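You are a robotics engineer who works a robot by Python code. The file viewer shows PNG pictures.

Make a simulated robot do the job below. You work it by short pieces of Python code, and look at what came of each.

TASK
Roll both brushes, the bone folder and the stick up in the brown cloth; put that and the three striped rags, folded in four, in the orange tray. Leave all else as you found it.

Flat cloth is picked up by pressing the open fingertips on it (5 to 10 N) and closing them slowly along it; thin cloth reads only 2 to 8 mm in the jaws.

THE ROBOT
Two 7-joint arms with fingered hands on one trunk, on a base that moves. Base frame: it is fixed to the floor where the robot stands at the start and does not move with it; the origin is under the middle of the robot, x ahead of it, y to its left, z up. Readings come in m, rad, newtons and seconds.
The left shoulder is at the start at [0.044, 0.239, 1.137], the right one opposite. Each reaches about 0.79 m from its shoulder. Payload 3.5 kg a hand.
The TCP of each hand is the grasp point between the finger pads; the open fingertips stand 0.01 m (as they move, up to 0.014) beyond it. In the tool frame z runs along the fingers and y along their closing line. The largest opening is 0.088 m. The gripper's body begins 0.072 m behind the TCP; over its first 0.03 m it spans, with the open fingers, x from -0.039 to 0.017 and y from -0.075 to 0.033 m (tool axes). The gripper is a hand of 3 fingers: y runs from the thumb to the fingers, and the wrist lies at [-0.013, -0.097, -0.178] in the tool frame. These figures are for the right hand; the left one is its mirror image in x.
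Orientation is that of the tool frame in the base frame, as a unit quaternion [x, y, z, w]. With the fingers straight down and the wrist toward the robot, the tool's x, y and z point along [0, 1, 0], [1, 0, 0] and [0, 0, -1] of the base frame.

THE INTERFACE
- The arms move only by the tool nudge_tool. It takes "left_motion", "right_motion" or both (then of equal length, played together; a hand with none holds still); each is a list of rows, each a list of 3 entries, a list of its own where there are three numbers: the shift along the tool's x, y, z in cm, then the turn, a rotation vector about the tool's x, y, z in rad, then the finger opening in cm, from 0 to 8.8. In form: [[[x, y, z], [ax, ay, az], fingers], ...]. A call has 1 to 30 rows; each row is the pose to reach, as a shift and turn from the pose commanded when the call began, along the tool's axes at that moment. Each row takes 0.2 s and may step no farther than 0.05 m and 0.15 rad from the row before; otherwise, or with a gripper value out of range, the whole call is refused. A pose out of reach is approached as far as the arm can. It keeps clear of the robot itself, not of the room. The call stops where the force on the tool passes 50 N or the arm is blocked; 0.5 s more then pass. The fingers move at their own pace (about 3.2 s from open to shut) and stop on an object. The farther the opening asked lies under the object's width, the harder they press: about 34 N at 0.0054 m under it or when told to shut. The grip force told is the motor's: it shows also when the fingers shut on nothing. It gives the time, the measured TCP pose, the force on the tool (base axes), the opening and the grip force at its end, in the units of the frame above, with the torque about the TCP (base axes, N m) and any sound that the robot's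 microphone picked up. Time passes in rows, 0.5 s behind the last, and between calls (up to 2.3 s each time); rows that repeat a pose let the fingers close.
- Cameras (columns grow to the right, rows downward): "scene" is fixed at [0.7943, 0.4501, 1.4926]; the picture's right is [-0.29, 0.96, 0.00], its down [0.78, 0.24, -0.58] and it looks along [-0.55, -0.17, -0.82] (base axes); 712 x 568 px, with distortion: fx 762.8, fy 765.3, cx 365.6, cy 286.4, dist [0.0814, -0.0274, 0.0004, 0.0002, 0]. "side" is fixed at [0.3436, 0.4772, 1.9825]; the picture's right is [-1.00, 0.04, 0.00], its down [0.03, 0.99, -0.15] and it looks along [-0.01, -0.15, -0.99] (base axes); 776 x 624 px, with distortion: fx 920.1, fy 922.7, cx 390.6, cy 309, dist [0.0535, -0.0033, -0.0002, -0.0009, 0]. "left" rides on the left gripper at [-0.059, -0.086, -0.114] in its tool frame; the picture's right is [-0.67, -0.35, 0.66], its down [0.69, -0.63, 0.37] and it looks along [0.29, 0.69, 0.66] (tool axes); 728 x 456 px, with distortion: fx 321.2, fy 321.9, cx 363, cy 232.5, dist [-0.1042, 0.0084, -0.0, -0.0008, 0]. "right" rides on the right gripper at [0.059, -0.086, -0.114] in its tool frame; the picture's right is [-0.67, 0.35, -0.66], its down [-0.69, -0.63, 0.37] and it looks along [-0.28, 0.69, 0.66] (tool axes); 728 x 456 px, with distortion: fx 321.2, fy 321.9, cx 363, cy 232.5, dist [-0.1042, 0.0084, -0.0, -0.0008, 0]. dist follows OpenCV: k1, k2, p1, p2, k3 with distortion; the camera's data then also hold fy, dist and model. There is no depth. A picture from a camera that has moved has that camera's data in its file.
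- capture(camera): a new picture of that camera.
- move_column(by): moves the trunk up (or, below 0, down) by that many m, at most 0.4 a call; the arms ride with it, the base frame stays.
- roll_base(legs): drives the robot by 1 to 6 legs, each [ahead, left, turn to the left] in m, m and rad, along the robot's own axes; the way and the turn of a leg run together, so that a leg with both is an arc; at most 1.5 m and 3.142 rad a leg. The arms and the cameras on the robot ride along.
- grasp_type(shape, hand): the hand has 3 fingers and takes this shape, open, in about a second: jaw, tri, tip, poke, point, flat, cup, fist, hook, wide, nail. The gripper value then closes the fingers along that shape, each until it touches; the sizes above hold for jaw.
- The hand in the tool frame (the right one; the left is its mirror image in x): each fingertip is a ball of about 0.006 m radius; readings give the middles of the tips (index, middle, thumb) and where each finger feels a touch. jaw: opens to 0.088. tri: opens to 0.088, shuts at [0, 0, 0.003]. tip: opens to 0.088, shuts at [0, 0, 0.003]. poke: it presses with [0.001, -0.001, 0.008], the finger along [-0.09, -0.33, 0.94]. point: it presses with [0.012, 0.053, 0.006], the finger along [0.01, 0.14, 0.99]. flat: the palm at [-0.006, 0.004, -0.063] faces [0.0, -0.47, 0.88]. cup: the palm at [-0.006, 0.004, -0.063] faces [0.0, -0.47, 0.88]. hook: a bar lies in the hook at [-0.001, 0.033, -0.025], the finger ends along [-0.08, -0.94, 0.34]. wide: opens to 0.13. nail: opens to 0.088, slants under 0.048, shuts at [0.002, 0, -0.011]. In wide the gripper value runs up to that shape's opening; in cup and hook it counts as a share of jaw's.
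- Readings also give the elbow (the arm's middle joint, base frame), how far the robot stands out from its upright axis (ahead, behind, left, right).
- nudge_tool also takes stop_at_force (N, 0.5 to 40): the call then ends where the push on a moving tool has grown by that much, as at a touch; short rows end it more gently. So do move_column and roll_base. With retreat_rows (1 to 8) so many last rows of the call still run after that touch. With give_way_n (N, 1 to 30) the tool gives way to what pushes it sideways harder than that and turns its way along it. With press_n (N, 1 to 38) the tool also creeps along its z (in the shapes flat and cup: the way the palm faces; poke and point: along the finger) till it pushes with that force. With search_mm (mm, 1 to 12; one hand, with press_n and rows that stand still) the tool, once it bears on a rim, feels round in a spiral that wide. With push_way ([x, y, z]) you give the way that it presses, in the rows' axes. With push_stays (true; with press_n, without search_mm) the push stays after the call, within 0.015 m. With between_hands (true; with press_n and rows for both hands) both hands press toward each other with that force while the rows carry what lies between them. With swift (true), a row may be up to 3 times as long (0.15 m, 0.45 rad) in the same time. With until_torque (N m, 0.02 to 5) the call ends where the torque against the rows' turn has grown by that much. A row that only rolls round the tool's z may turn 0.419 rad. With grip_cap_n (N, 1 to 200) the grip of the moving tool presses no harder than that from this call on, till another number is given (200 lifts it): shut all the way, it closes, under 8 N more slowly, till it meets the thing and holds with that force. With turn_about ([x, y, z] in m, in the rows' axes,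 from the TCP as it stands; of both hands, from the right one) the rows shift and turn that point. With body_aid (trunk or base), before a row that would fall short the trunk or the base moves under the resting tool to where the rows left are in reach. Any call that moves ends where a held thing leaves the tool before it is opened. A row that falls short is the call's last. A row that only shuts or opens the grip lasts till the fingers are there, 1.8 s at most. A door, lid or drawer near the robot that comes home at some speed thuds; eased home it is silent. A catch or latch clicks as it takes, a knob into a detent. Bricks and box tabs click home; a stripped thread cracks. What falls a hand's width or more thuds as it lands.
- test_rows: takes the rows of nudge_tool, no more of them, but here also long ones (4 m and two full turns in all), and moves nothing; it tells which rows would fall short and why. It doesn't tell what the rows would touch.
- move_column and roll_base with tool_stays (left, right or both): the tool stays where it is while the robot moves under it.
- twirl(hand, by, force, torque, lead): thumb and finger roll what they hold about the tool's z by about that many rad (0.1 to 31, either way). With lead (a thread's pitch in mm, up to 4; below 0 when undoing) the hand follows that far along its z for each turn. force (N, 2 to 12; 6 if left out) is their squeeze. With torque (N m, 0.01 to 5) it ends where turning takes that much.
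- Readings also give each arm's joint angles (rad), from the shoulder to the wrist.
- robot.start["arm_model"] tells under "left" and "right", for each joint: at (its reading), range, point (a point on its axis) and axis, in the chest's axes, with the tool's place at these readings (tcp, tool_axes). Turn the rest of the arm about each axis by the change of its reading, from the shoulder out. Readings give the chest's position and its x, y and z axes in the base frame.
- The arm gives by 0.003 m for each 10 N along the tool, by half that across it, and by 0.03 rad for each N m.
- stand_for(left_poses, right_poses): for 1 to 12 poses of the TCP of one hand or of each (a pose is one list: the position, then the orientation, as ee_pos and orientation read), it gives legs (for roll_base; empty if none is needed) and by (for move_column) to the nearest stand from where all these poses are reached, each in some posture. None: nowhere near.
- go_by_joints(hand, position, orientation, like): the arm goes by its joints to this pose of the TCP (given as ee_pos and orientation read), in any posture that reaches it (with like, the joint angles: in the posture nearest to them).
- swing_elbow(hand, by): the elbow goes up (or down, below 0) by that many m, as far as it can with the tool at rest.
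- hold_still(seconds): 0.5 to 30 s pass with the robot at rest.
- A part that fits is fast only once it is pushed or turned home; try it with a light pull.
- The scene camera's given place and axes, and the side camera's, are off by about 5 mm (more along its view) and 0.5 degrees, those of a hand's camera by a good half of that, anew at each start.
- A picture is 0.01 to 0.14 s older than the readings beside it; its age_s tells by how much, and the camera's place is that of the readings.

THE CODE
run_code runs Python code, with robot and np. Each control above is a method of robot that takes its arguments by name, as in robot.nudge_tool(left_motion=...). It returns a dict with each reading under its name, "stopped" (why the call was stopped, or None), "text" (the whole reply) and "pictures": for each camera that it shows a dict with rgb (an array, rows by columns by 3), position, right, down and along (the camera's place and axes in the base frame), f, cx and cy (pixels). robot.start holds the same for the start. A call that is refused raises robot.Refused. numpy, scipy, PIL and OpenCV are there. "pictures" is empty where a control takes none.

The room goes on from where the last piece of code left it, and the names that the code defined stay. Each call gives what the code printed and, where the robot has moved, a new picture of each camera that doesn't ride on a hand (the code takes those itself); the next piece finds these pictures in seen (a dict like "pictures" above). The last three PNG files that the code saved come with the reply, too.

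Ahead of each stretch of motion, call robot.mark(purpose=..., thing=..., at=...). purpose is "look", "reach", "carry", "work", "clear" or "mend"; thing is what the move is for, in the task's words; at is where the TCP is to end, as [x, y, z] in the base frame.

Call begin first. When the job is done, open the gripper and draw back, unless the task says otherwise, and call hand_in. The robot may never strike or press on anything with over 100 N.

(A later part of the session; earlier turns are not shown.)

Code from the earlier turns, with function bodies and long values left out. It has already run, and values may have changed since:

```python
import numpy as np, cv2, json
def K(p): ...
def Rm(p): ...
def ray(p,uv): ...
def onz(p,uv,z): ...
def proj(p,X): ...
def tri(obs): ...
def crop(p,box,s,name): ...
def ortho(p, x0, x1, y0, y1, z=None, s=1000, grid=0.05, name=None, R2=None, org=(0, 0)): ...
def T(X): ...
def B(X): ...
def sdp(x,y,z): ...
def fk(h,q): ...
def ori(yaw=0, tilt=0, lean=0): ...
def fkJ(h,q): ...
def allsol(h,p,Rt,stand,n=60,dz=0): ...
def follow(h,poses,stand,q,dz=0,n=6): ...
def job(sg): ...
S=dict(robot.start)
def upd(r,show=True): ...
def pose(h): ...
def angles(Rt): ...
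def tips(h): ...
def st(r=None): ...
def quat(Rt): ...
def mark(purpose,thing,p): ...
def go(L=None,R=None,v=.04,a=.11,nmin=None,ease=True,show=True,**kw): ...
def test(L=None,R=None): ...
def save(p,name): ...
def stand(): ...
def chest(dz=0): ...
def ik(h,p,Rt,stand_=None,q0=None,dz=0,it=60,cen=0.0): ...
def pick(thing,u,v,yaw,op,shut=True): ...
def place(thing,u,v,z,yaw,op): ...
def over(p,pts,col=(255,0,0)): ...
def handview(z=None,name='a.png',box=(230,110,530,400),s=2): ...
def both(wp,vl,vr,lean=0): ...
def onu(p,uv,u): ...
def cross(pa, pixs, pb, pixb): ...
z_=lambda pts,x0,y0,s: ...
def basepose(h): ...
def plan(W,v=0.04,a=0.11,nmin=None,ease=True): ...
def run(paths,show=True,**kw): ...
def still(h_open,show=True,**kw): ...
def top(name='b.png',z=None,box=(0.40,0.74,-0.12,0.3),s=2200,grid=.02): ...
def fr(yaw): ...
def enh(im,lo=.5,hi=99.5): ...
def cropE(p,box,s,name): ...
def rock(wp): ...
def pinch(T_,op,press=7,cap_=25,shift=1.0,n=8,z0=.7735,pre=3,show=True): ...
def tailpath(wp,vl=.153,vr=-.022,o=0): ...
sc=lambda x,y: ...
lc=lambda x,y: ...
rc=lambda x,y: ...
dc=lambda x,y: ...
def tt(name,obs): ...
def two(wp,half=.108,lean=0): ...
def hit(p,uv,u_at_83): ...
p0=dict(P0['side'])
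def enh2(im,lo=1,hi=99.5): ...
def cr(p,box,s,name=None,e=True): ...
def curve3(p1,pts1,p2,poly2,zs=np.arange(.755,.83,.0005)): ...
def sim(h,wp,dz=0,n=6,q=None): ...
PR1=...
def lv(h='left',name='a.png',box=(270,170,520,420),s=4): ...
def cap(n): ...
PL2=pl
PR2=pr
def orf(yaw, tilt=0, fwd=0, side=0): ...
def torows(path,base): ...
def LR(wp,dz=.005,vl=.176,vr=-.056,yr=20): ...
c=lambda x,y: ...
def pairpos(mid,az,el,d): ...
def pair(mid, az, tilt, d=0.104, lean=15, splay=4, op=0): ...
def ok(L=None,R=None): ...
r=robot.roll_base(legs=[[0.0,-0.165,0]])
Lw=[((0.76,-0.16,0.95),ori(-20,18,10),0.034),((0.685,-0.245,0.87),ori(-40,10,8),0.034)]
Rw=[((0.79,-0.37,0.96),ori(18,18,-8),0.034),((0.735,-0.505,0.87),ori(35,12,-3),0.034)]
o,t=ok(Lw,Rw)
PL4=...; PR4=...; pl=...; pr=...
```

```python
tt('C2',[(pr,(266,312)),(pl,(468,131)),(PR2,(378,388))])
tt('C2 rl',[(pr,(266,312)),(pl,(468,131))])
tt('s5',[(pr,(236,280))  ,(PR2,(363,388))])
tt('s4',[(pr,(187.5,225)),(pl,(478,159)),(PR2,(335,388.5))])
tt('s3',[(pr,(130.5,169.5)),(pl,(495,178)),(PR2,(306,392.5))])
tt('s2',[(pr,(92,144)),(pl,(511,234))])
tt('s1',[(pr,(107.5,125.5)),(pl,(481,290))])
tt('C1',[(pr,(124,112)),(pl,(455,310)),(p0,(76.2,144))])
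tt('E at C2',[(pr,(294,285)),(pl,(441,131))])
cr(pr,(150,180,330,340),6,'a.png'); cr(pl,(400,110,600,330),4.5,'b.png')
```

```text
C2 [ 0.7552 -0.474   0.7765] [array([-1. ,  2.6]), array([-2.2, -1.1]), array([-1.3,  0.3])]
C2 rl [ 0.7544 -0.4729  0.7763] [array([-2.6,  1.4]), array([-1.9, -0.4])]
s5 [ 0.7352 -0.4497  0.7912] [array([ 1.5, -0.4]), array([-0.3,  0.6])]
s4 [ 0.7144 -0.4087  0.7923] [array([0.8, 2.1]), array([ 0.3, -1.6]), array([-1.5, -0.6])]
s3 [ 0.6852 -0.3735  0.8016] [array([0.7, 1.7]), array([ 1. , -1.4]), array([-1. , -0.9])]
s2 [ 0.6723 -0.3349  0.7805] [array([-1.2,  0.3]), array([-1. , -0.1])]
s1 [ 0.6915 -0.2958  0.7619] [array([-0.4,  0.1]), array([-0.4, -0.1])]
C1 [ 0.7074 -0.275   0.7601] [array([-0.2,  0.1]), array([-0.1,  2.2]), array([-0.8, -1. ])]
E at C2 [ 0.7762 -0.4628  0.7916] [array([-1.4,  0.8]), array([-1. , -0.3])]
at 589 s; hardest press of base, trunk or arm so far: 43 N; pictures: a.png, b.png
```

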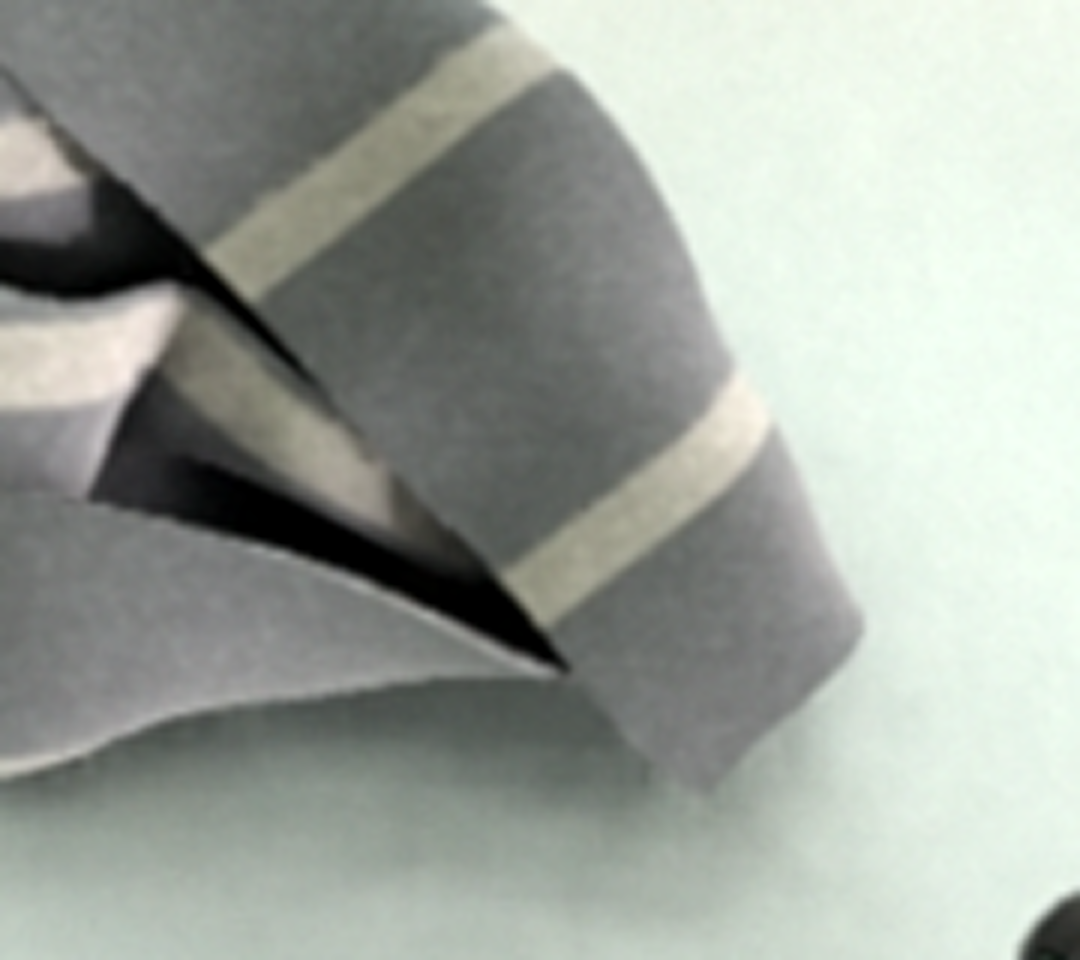

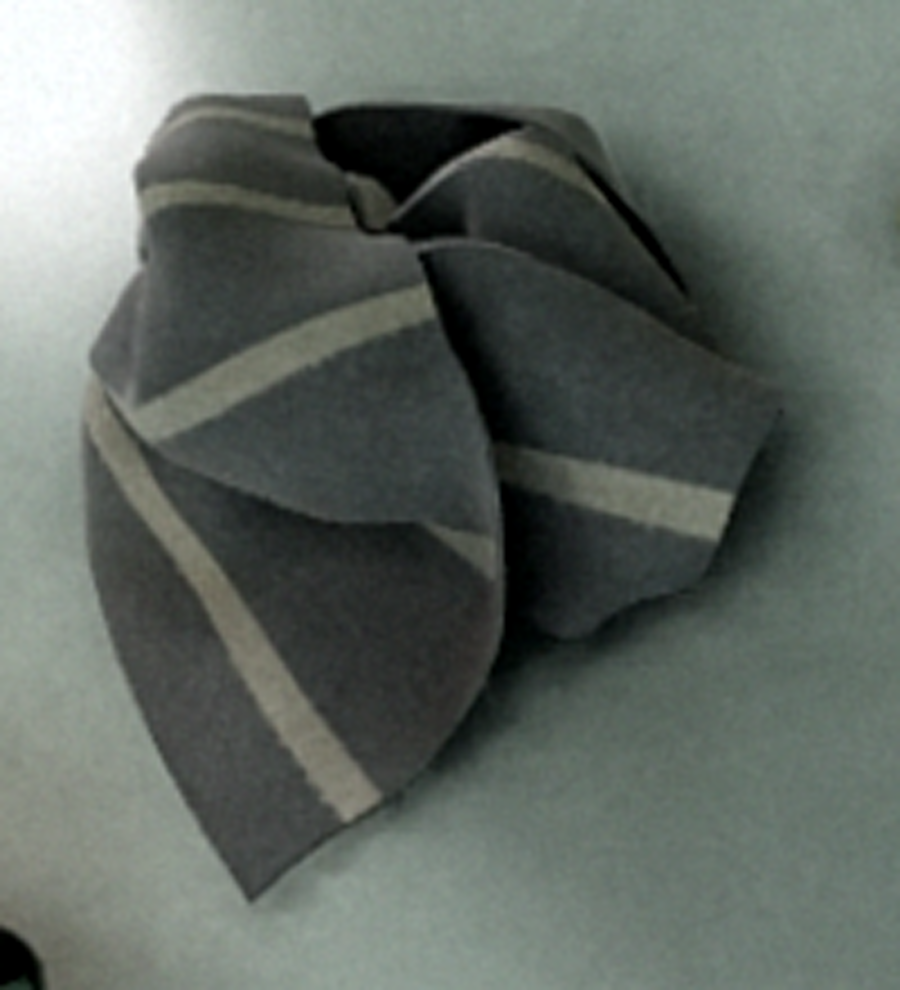

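```python
Pc=np.array([0.7585,-0.456,0]); f=np.array([np.cos(np.radians(52)),np.sin(np.radians(52)),0]); Rg=ori(52,44,0)
Rw=[(Pc-0.035*f+[0,0,0.82],ori(48,36,0),0.044),(Pc-0.022*f+[0,0,0.793],Rg,0.044),(Pc+0.011*f+[0,0,0.7915],Rg,0.044)]
sim('right',Rw,n=3)
o,t=ok(None,Rw); print(o,t[:300])
if o:
    mark('reach','grey rag, corner',Rw[-1][0])
    go(R=Rw[:2],v=0.02,a=0.1); print(tips('right'))
    pl=cap('left'); pr=cap('right')
    cr(pl,(400,60,620,260),5,'a.png'); cr(pr,(200,150,480,400),4,'b.png')
```

```text
r [ 0.737 -0.484  0.82 ] [48. 36. -0.] [ 0.59  0.54  0.22  0.73  2.11 -1.39 -1.27] 0.0 [ 0.37 -0.52  0.99]
r [ 0.745 -0.473  0.793] [52. 44. -0.] [ 0.71  0.46  0.49  0.42  2.07 -1.6  -1.47] 0.0174 [ 0.43 -0.5   1.04]
r [ 0.765 -0.447  0.792] [52. 44. -0.] [ 0.88  0.47  0.86  0.12  1.7  -1.58 -1.63] 0.022 [ 0.42 -0.47  1.  ]
False right hand would fall short: row 2, 3 (row 2: the arm is stretched; short by 0.013 m and 0.07 rad; the last pose is in reach with the trunk moved by -0.1 m; with body_aid the robot looks for a place from which the rows are in reach)
right fingertips at the last pose, as now bent (base frame): [[0.88
at 589 s; hardest press of base, trunk or arm so far: 43 N; pictures: scene, side
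```

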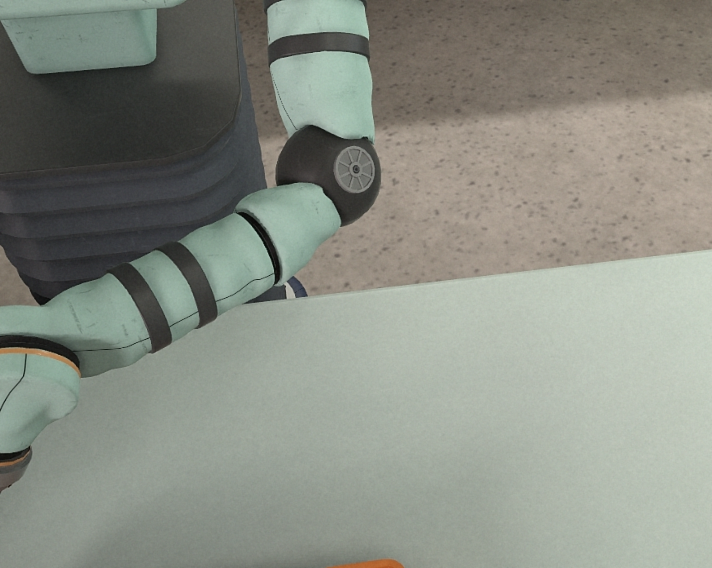

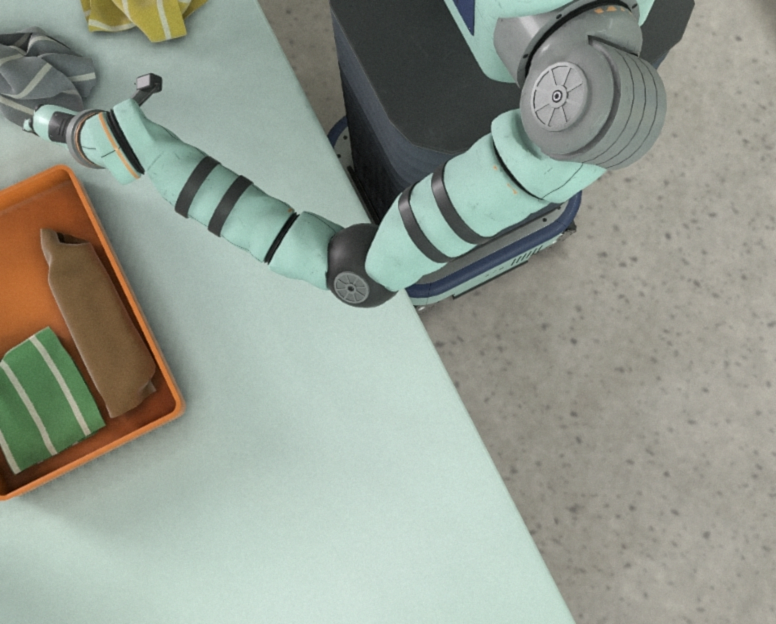

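```python
for yaw,tl in [(42,42),(38,42),(34,42),(30,42)]:
    f=np.array([np.cos(np.radians(yaw)),np.sin(np.radians(yaw)),0]); Rg=ori(yaw,tl,0)
    Rw=[(Pc-0.035*f+[0,0,0.82],ori(yaw,34,0),0.044),(Pc-0.022*f+[0,0,0.793],Rg,0.044),(Pc+0.011*f+[0,0,0.791],Rg,0.044)]
    o,t=ok(None,Rw); print(yaw,o,t[:130])
    if o: break
sim('right',Rw,n=3)
```

```text
42 True every row is in reach
right fingertips at the last pose, as now bent (base frame): [[0.887, -0.066, 0.805], [0.901, -0.072, 0.805]
r [ 0.732 -0.479  0.82 ] [42. 34. -0.] [ 0.47  0.52  0.18  0.97  1.99 -1.2  -1.15] 0.0 [ 0.34 -0.52  0.97]
r [ 0.742 -0.471  0.793] [42. 42.  0.] [ 0.58  0.43  0.36  0.64  2.1  -1.33 -1.45] 0.0 [ 0.37 -0.49  0.97]
r [ 0.767 -0.449  0.791] [42. 42.  0.] [ 0.71  0.4   0.43  0.46  2.02 -1.32 -1.54] 0.0 [ 0.4  -0.48  0.99]
at 589 s; hardest press of base, trunk or arm so far: 43 N; pictures: scene, side
```

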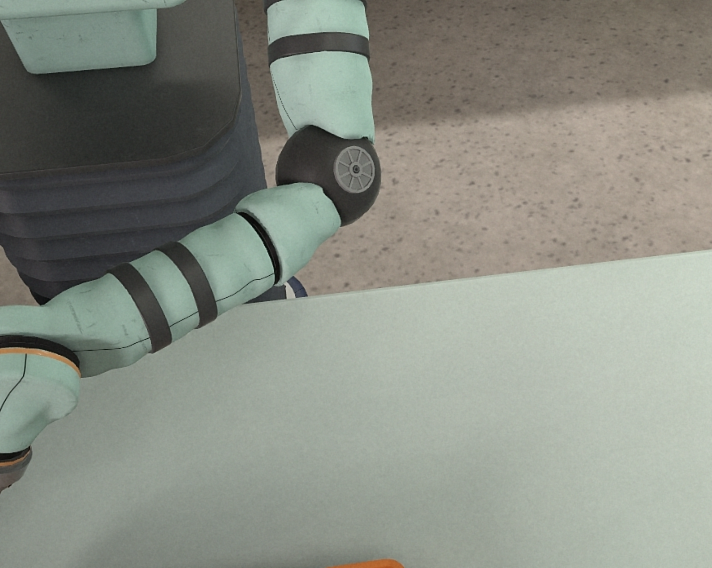

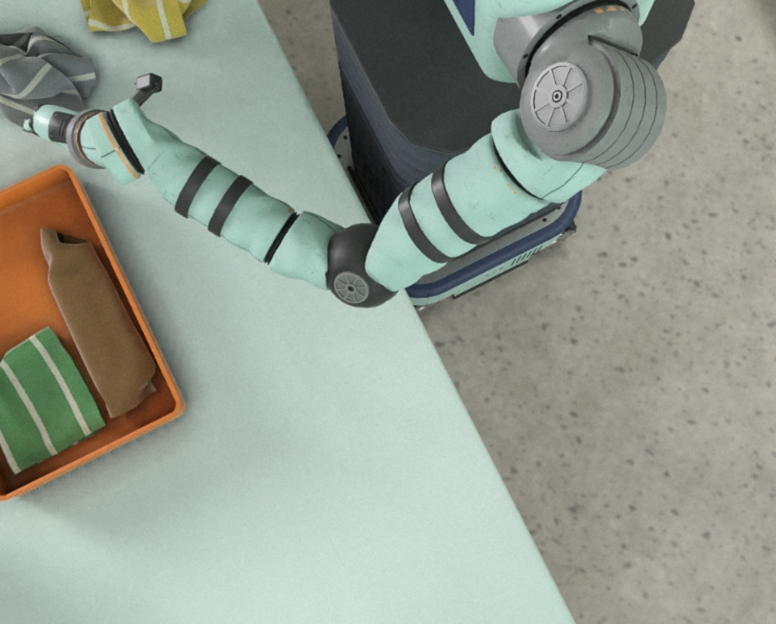

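```python
mark('reach','grey rag, corner',Rw[-1][0])
go(R=Rw[:2],v=0.02,a=0.1); print(tips('right'))
pl=cap('left'); pr=cap('right')
cr(pl,(400,60,620,260),5,'a.png'); cr(pr,(200,150,480,400),4,'b.png')
```

```text
t 591.2 stopped: None []
  l [ 0.6838 -0.241   0.8708] [-39.9  10.2   8.1] w 0.0343 g 0.0 F [-0.3 -1.3  2. ] q [ 0.92  0.19 -0.84  1.35  0.87 -1.04  0.68]
  r [ 0.7424 -0.4699  0.7931] [42.3 41.9  0.1] w 0.043 g 0.2 F [-0.9  1.6 -0.5] q [ 0.57  0.45  0.29  0.66  2.16 -1.31 -1.45]
[[ 0.7562 -0.4513  0.8086]
 [ 0.7654 -0.4631  0.8087]
 [ 0.7274 -0.4836  0.7725]]
at 591 s; hardest press of base, trunk or arm so far: 43 N; pictures: scene, side, a.png, b.png
```

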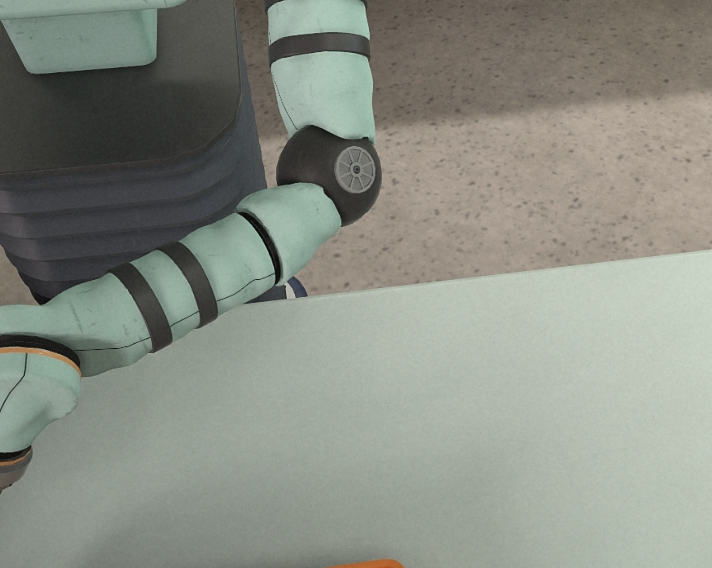

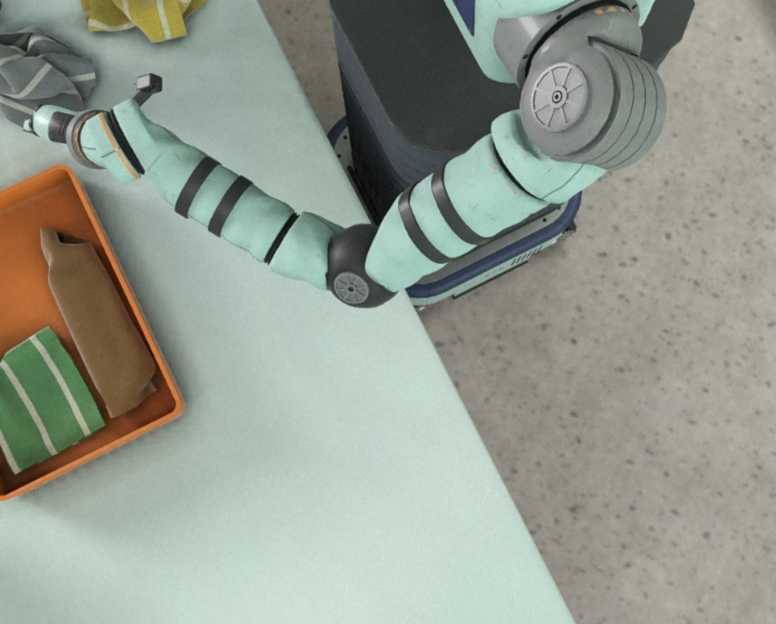

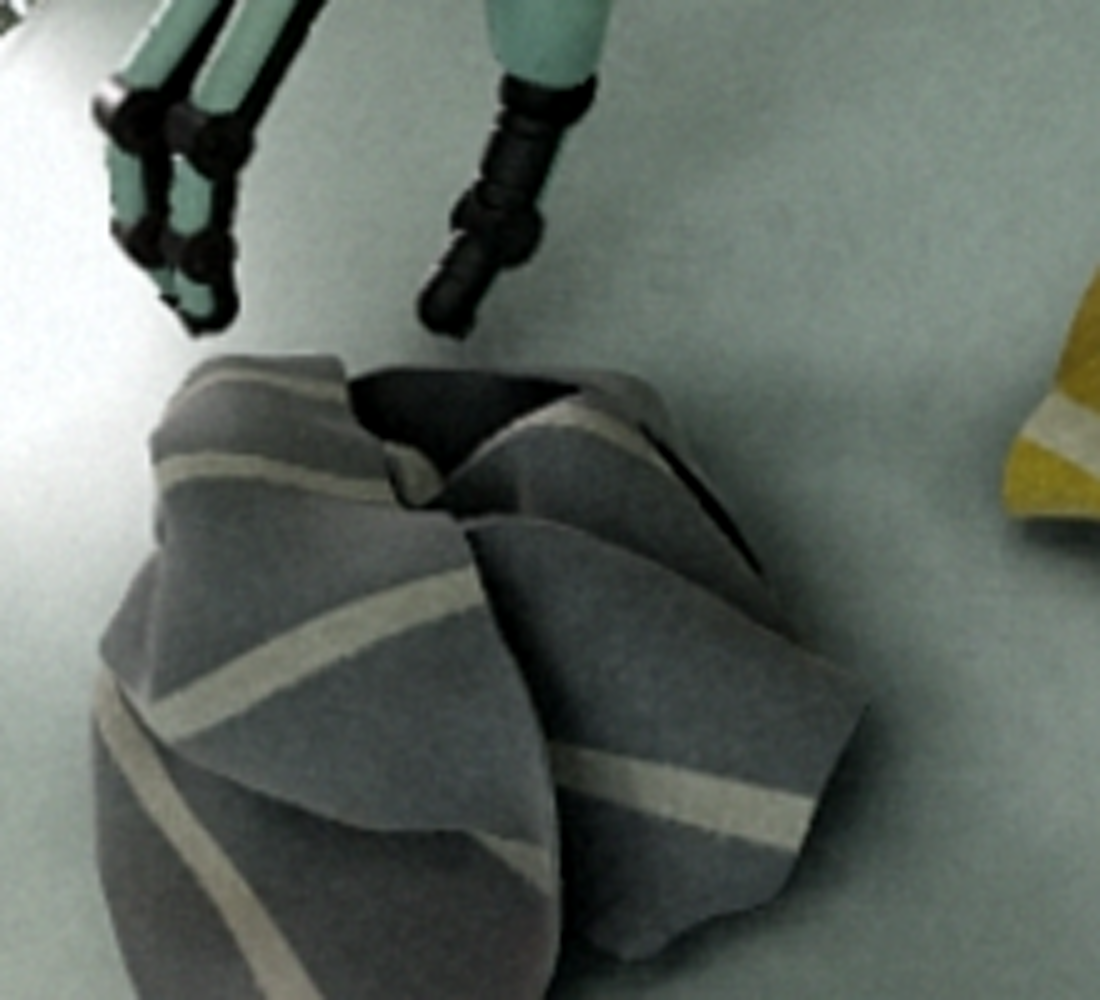

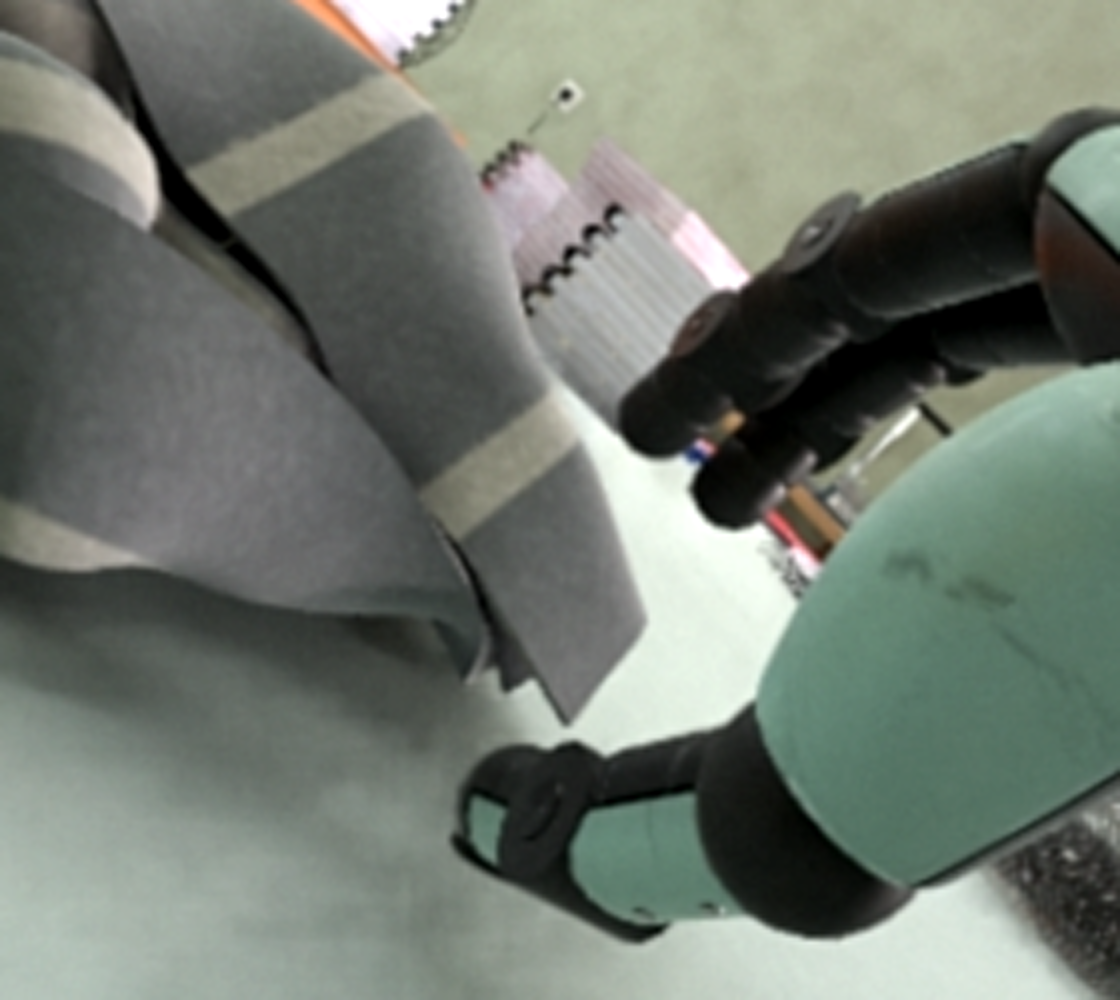

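```python
tt('C2',[(pr,(341.75,330.75)),(PR4,(267,312.5)),(PR2,(378,388))])
tt('s5',[(pr,(310,278.5)),(PR4,(238,280))])
tt('E',[(pr,(361.5,305.5)),(PR4,(294,285)),(PL4,(441,131))])
for uv in [(317.5,320),(327,322.5),(322,310)]:
    print(uv,T(onz(pr,uv,0.763)),T(onz(pr,uv,0.772)))
q=over(pr,[B(np.array(x)) for x in [(0.754,-0.46,0.77),(0.757,-0.464,0.77),(0.76,-0.467,0.77)]])
```

```text
C2 [ 0.7557 -0.4739  0.7777] [array([2.9, 0.3]), array([-0.6,  1.1]), array([-1. , -0.3])]
s5 [ 0.7399 -0.4472  0.7844] [array([0.5, 0.6]), array([-0.4, -0.4])]
E [ 0.7772 -0.4635  0.7899] [array([ 1.2, -2. ]), array([-1.3,  2.3]), array([-0.8,  0.6])]
(317.5, 320) [ 0.7751 -0.4525  0.763 ] [ 0.7488 -0.4621  0.772 ]
(327, 322.5) [ 0.7869 -0.4538  0.763 ] [ 0.7588 -0.4631  0.772 ]
(322, 310) [ 0.794  -0.4428  0.763 ] [ 0.7649 -0.4538  0.772 ]
at 591 s; hardest press of base, trunk or arm so far: 43 N; pictures: none, as the robot has not moved
```

```python
Pc=np.array([0.761,-0.4615,0])
go(R=[(Pc-0.015*f+[0,0,0.7895],Rg,0.044),(Pc+0.012*f+[0,0,0.7895],Rg,0.044)],v=0.012,show=True); print(tips('right'))
pr=cap('right'); cr(pr,(200,150,480,400),4,'a.png')
```

```text
t 592.8 stopped: None []
  l [ 0.684  -0.241   0.8706] [-39.9  10.2   8.3] w 0.0343 g 0.0 F [-0.3 -1.3  2. ] q [ 0.92  0.19 -0.84  1.35  0.87 -1.04  0.68]
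  r [ 0.7706 -0.4541  0.7889] [42.1 42.2  0.2] w 0.043 g 0.0 F [-1.8  0.5  0.4] q [ 0.77  0.46  0.33  0.3   2.17 -1.33 -1.64]
[[ 0.7844 -0.4356  0.8045]
 [ 0.7936 -0.4474  0.8046]
 [ 0.7556 -0.4677  0.7682]]
at 593 s; hardest press of base, trunk or arm so far: 43 N; pictures: scene, side, a.png
```

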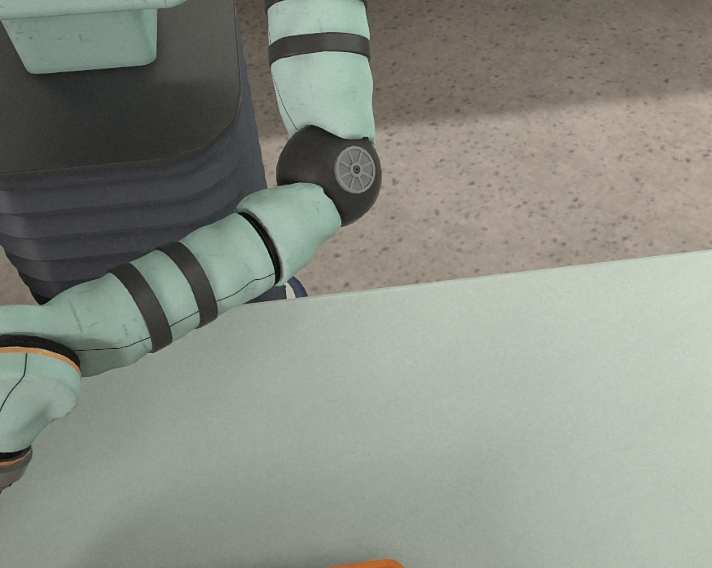

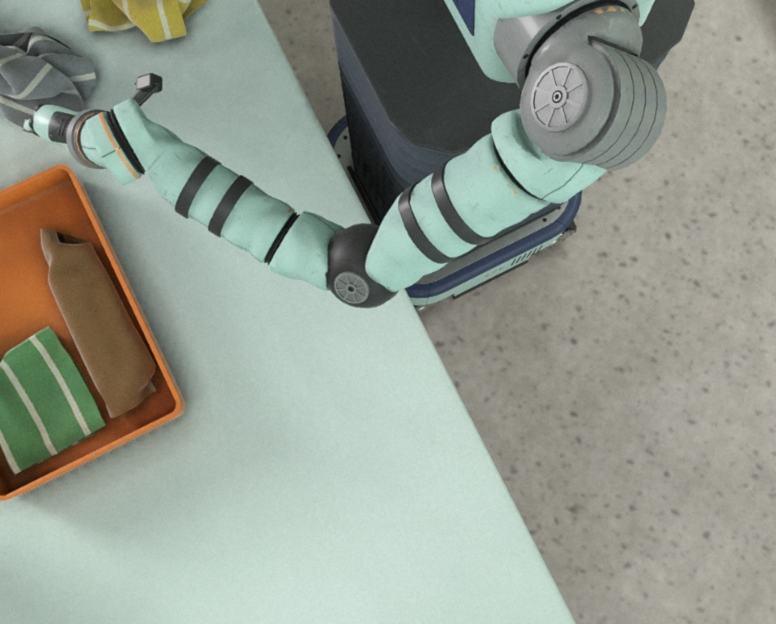

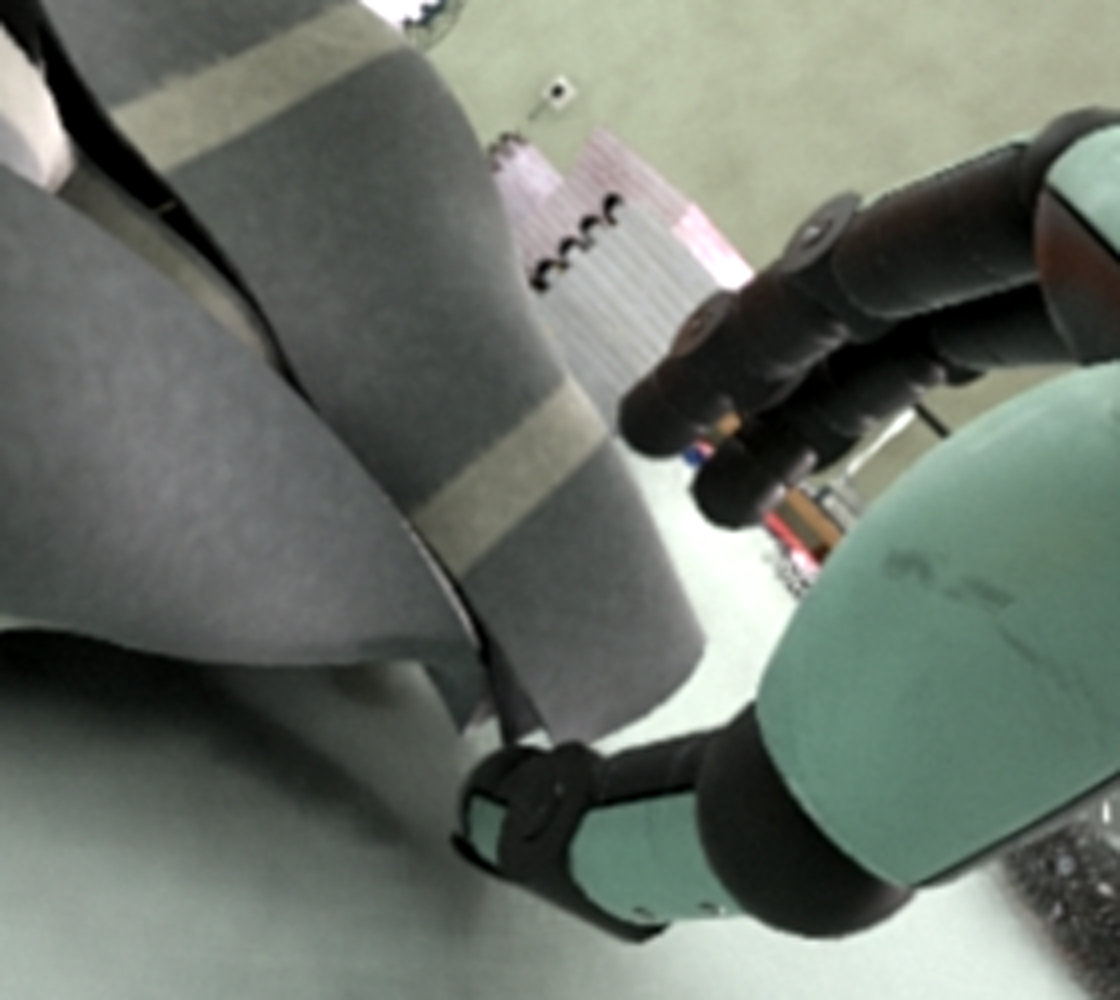

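```python
mark('reach','grey rag, corner',(0.765,-0.459,0.797))
go(R=[((0.7695,-0.455,0.7945),Rg,0.026),((0.7665,-0.458,0.797),Rg,0.006)],nmin=4,v=0.01,show=False,grip_cap_n=28)
still({'right':[0,0]},grip_cap_n=28)
pr=cap('right'); cr(pr,(200,150,480,400),4,'a.png'); pl=cap('left'); cr(pl,(400,60,620,260),5,'b.png')
```

```text
t 597.0 stopped: None []
  l [ 0.684  -0.241   0.8707] [-39.9  10.2   8.3] w 0.0343 g 0.1 F [-0.3 -1.4  1.8] q [ 0.92  0.19 -0.84  1.35  0.87 -1.04  0.68]
  r [ 0.7653 -0.4576  0.7986] [41.9 42.1  0. ] w 0.0 g 28.3 F [ 0.6  0.7 -0.4] q [ 0.66  0.44  0.3   0.54  2.14 -1.29 -1.5 ]
at 597 s; hardest press of base, trunk or arm so far: 43 N; pictures: scene, side, a.png, b.png
```

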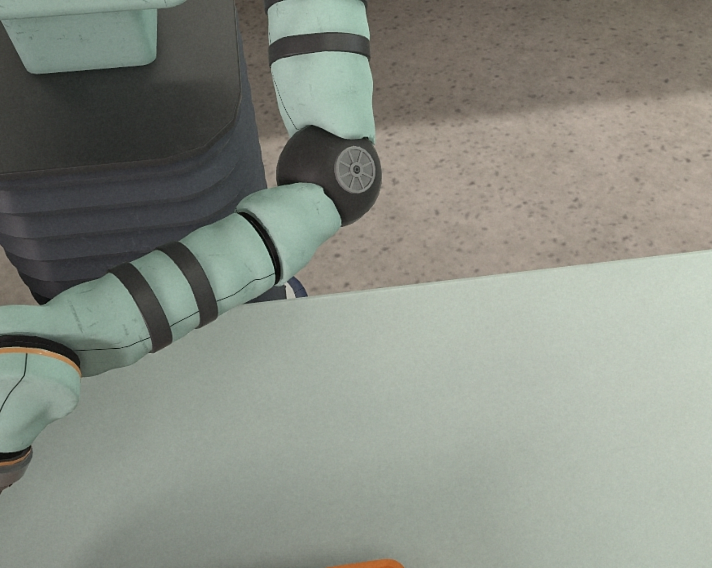

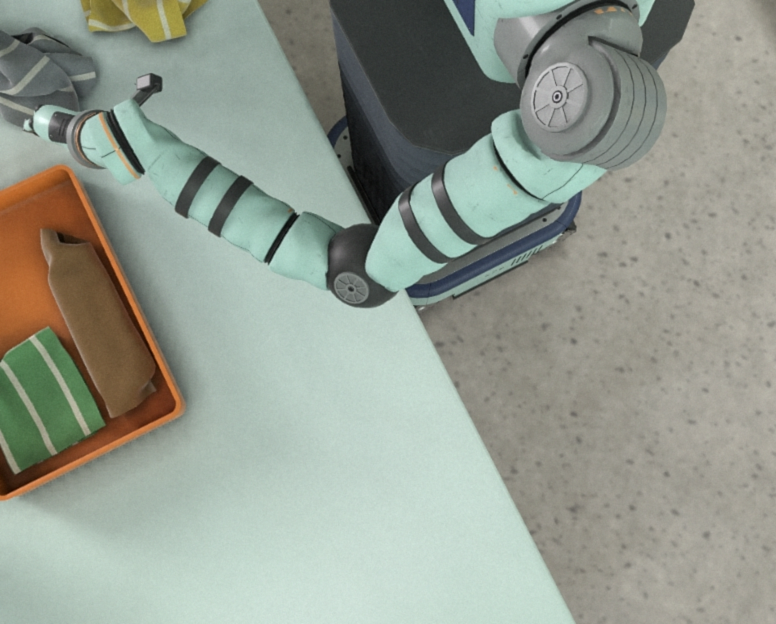

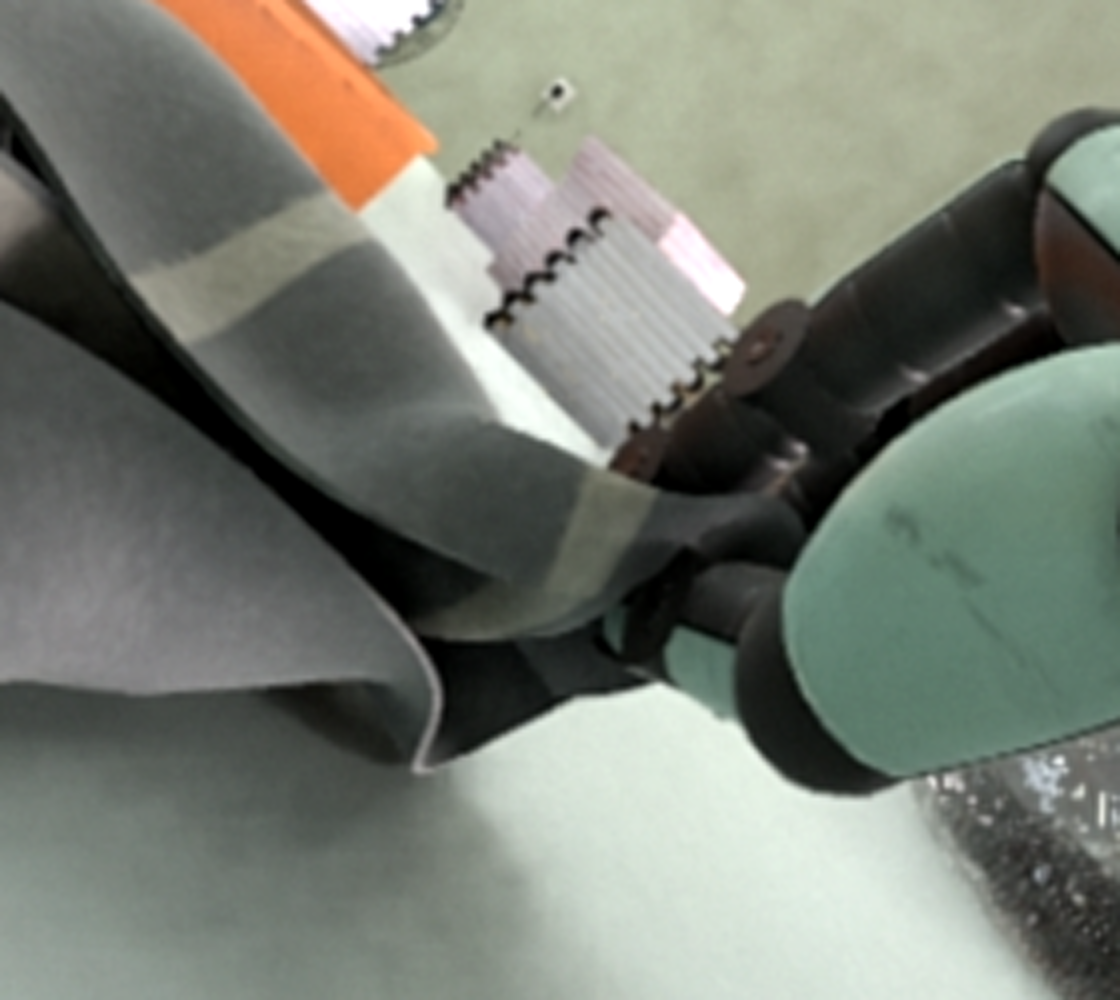

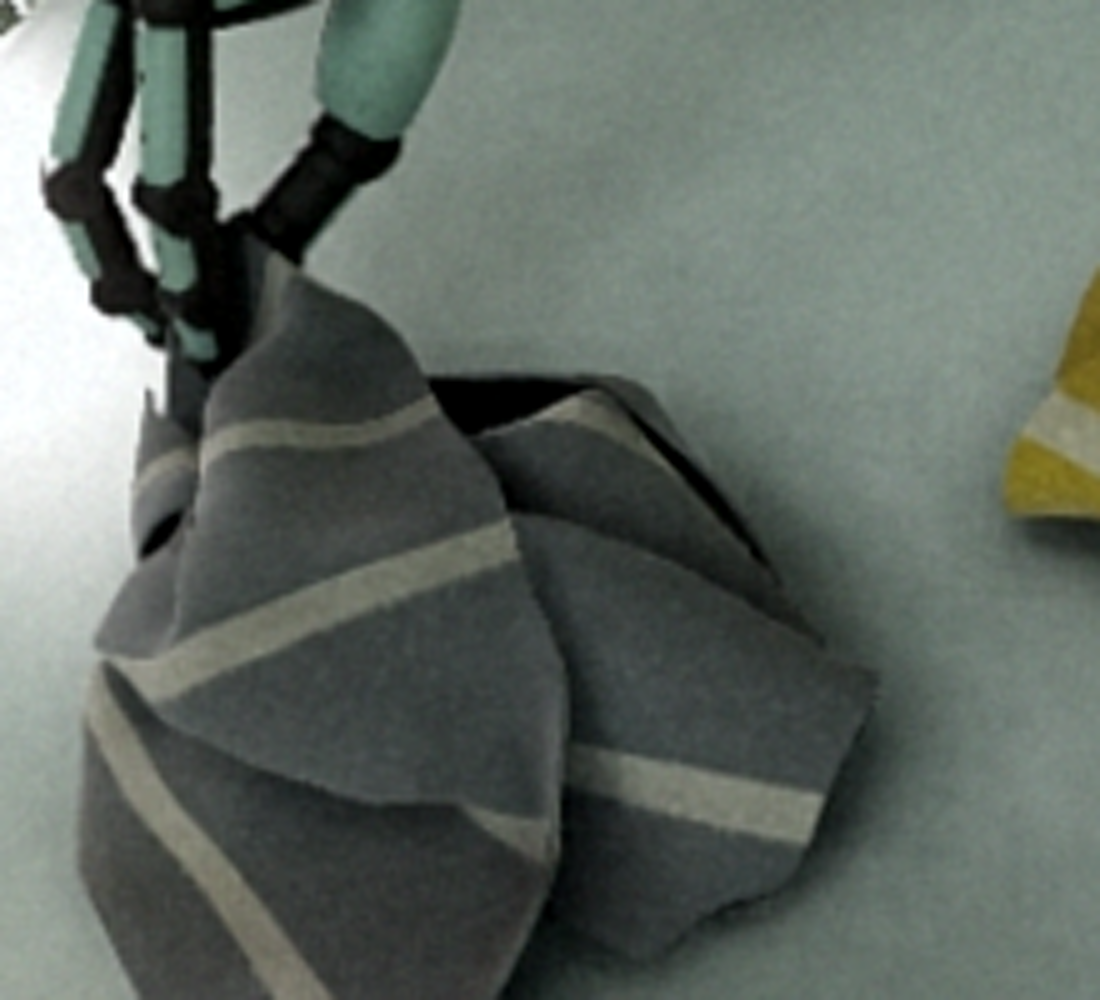

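```python
Rw=[((0.75,-0.44,0.90),ori(38,34,-8),0),((0.715,-0.39,1.06),ori(28,26,-22),0),((0.66,-0.28,1.14),ori(15,22,-32),0),((0.59,-0.14,1.11),ori(8,18,-38),0)]
Lw=[((0.66,-0.19,0.89),ori(-35,10,15),0.034),((0.62,-0.09,0.91),ori(-22,6,30),0.034),((0.58,0.03,0.91),ori(-8,2,48),0.034),((0.56,0.10,0.90),ori(0,0,55),0.034)]
sim('right',Rw,n=3); sim('left',Lw,n=3)
o,t=ok(Lw,Rw); print(o,t[:200])
```

```text
r [ 0.75 -0.44  0.9 ] [38. 34. -8.] [ 0.51  0.57  0.11  1.2   1.91 -1.19 -0.75] 0.0 [ 0.35 -0.53  0.98]
r [ 0.715 -0.39   1.06 ] [ 28.  26. -22.] [ 0.58  0.84 -0.03  1.66  1.84 -1.24  0.17] 0.0 [ 0.36 -0.58  1.04]
r [ 0.66 -0.28  1.14] [ 15.  22. -32.] [ 0.73  0.92 -0.2   2.09  1.5  -1.24  1.07] 0.0 [ 0.38 -0.59  1.07]
r [ 0.59 -0.14  1.11] [  8.  18. -38.] [ 0.84  0.63 -0.55  2.34  1.04 -1.55  1.77] 0.0 [ 0.43 -0.51  1.04]
l [ 0.66 -0.19  0.89] [-35.  10.  15.] [ 0.8   0.36 -0.78  1.6   0.96 -1.11  0.79] 0.0 [0.42 0.16 0.99]
l [ 0.62 -0.09  0.91] [-22.   6.  30.] [ 0.56  0.63 -0.6   1.92  1.15 -1.12  0.96] 0.0 [0.36 0.25 0.99]
l [0.58 0.03 0.91] [-8.  2. 48.] [ 0.18  0.9  -0.35  2.02  1.47 -0.81  0.8 ] 0.0 [0.25 0.33 1.01]
l [0.56 0.1  0.9 ] [ 0. -0. 55.] [-0.05  0.96 -0.18  1.98  1.75 -0.68  0.55] 0.0 [0.19 0.35 1.02]
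True every row is in reach
left fingertips at the last pose, as now bent (base frame): [[0.49, 0.331, 0.902], [0.486, 0.338, 0.89], [0.445, 0.315, 0.898]]
right fingertips at the last pose, as now bent (ba
at 597 s; hardest press of base, trunk or arm so far: 43 N; pictures: scene, side
```

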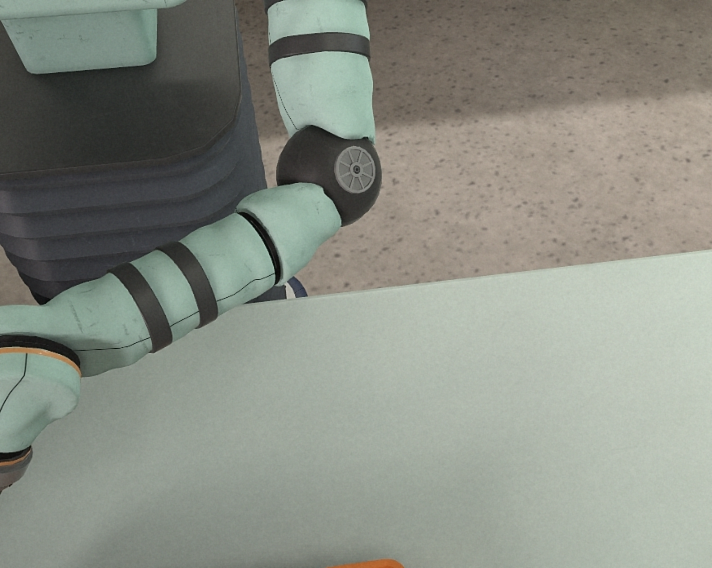

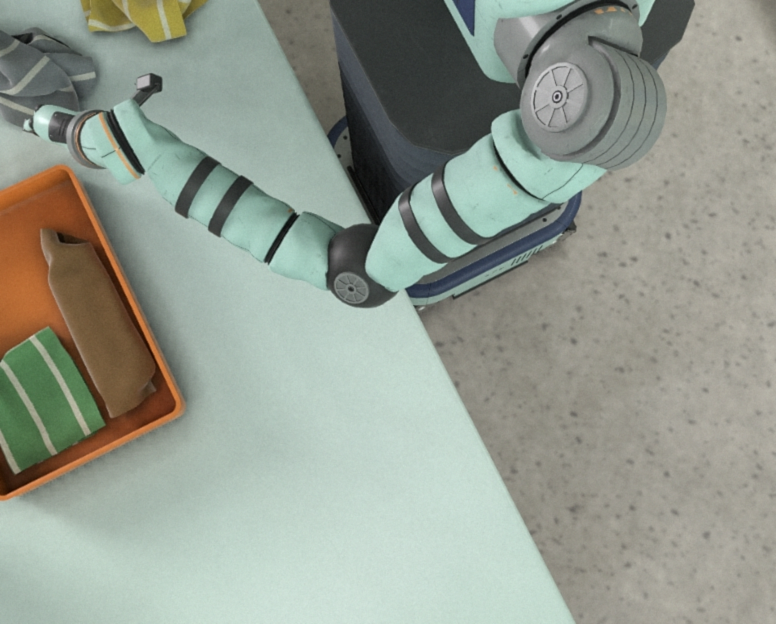

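```python
mark('work','grey rag',Rw[-1][0])
go(L=Lw,R=Rw,v=0.035,a=0.1)
robot.hold_still(seconds=0.6)
pr=cap('right');pl=cap('left');pd=cap('side');ps=cap('scene')
cr(pl,(300,0,728,456),2.2,'a.png'); cr(ps,(0,150,350,568),2.4,'b.png'); cr(pr,(0,100,500,456),2,'c.png')
```

```text
t 601.9 stopped: None []
  l [0.56   0.1008 0.8996] [-0.2  0.1 55. ] w 0.0343 g 0.0 F [0.8 0.7 2.6] q [-0.06  0.93 -0.15  1.99  1.73 -0.73  0.58]
  r [ 0.5903 -0.1402  1.1094] [  8.5  17.7 -37.9] w 0.0 g 27.8 F [-1.1  0.6  0.3] q [ 0.86  0.68 -0.56  2.34  1.05 -1.51  1.78]
at 606 s; hardest press of base, trunk or arm so far: 43 N; pictures: scene, side, a.png, b.png, c.png
```

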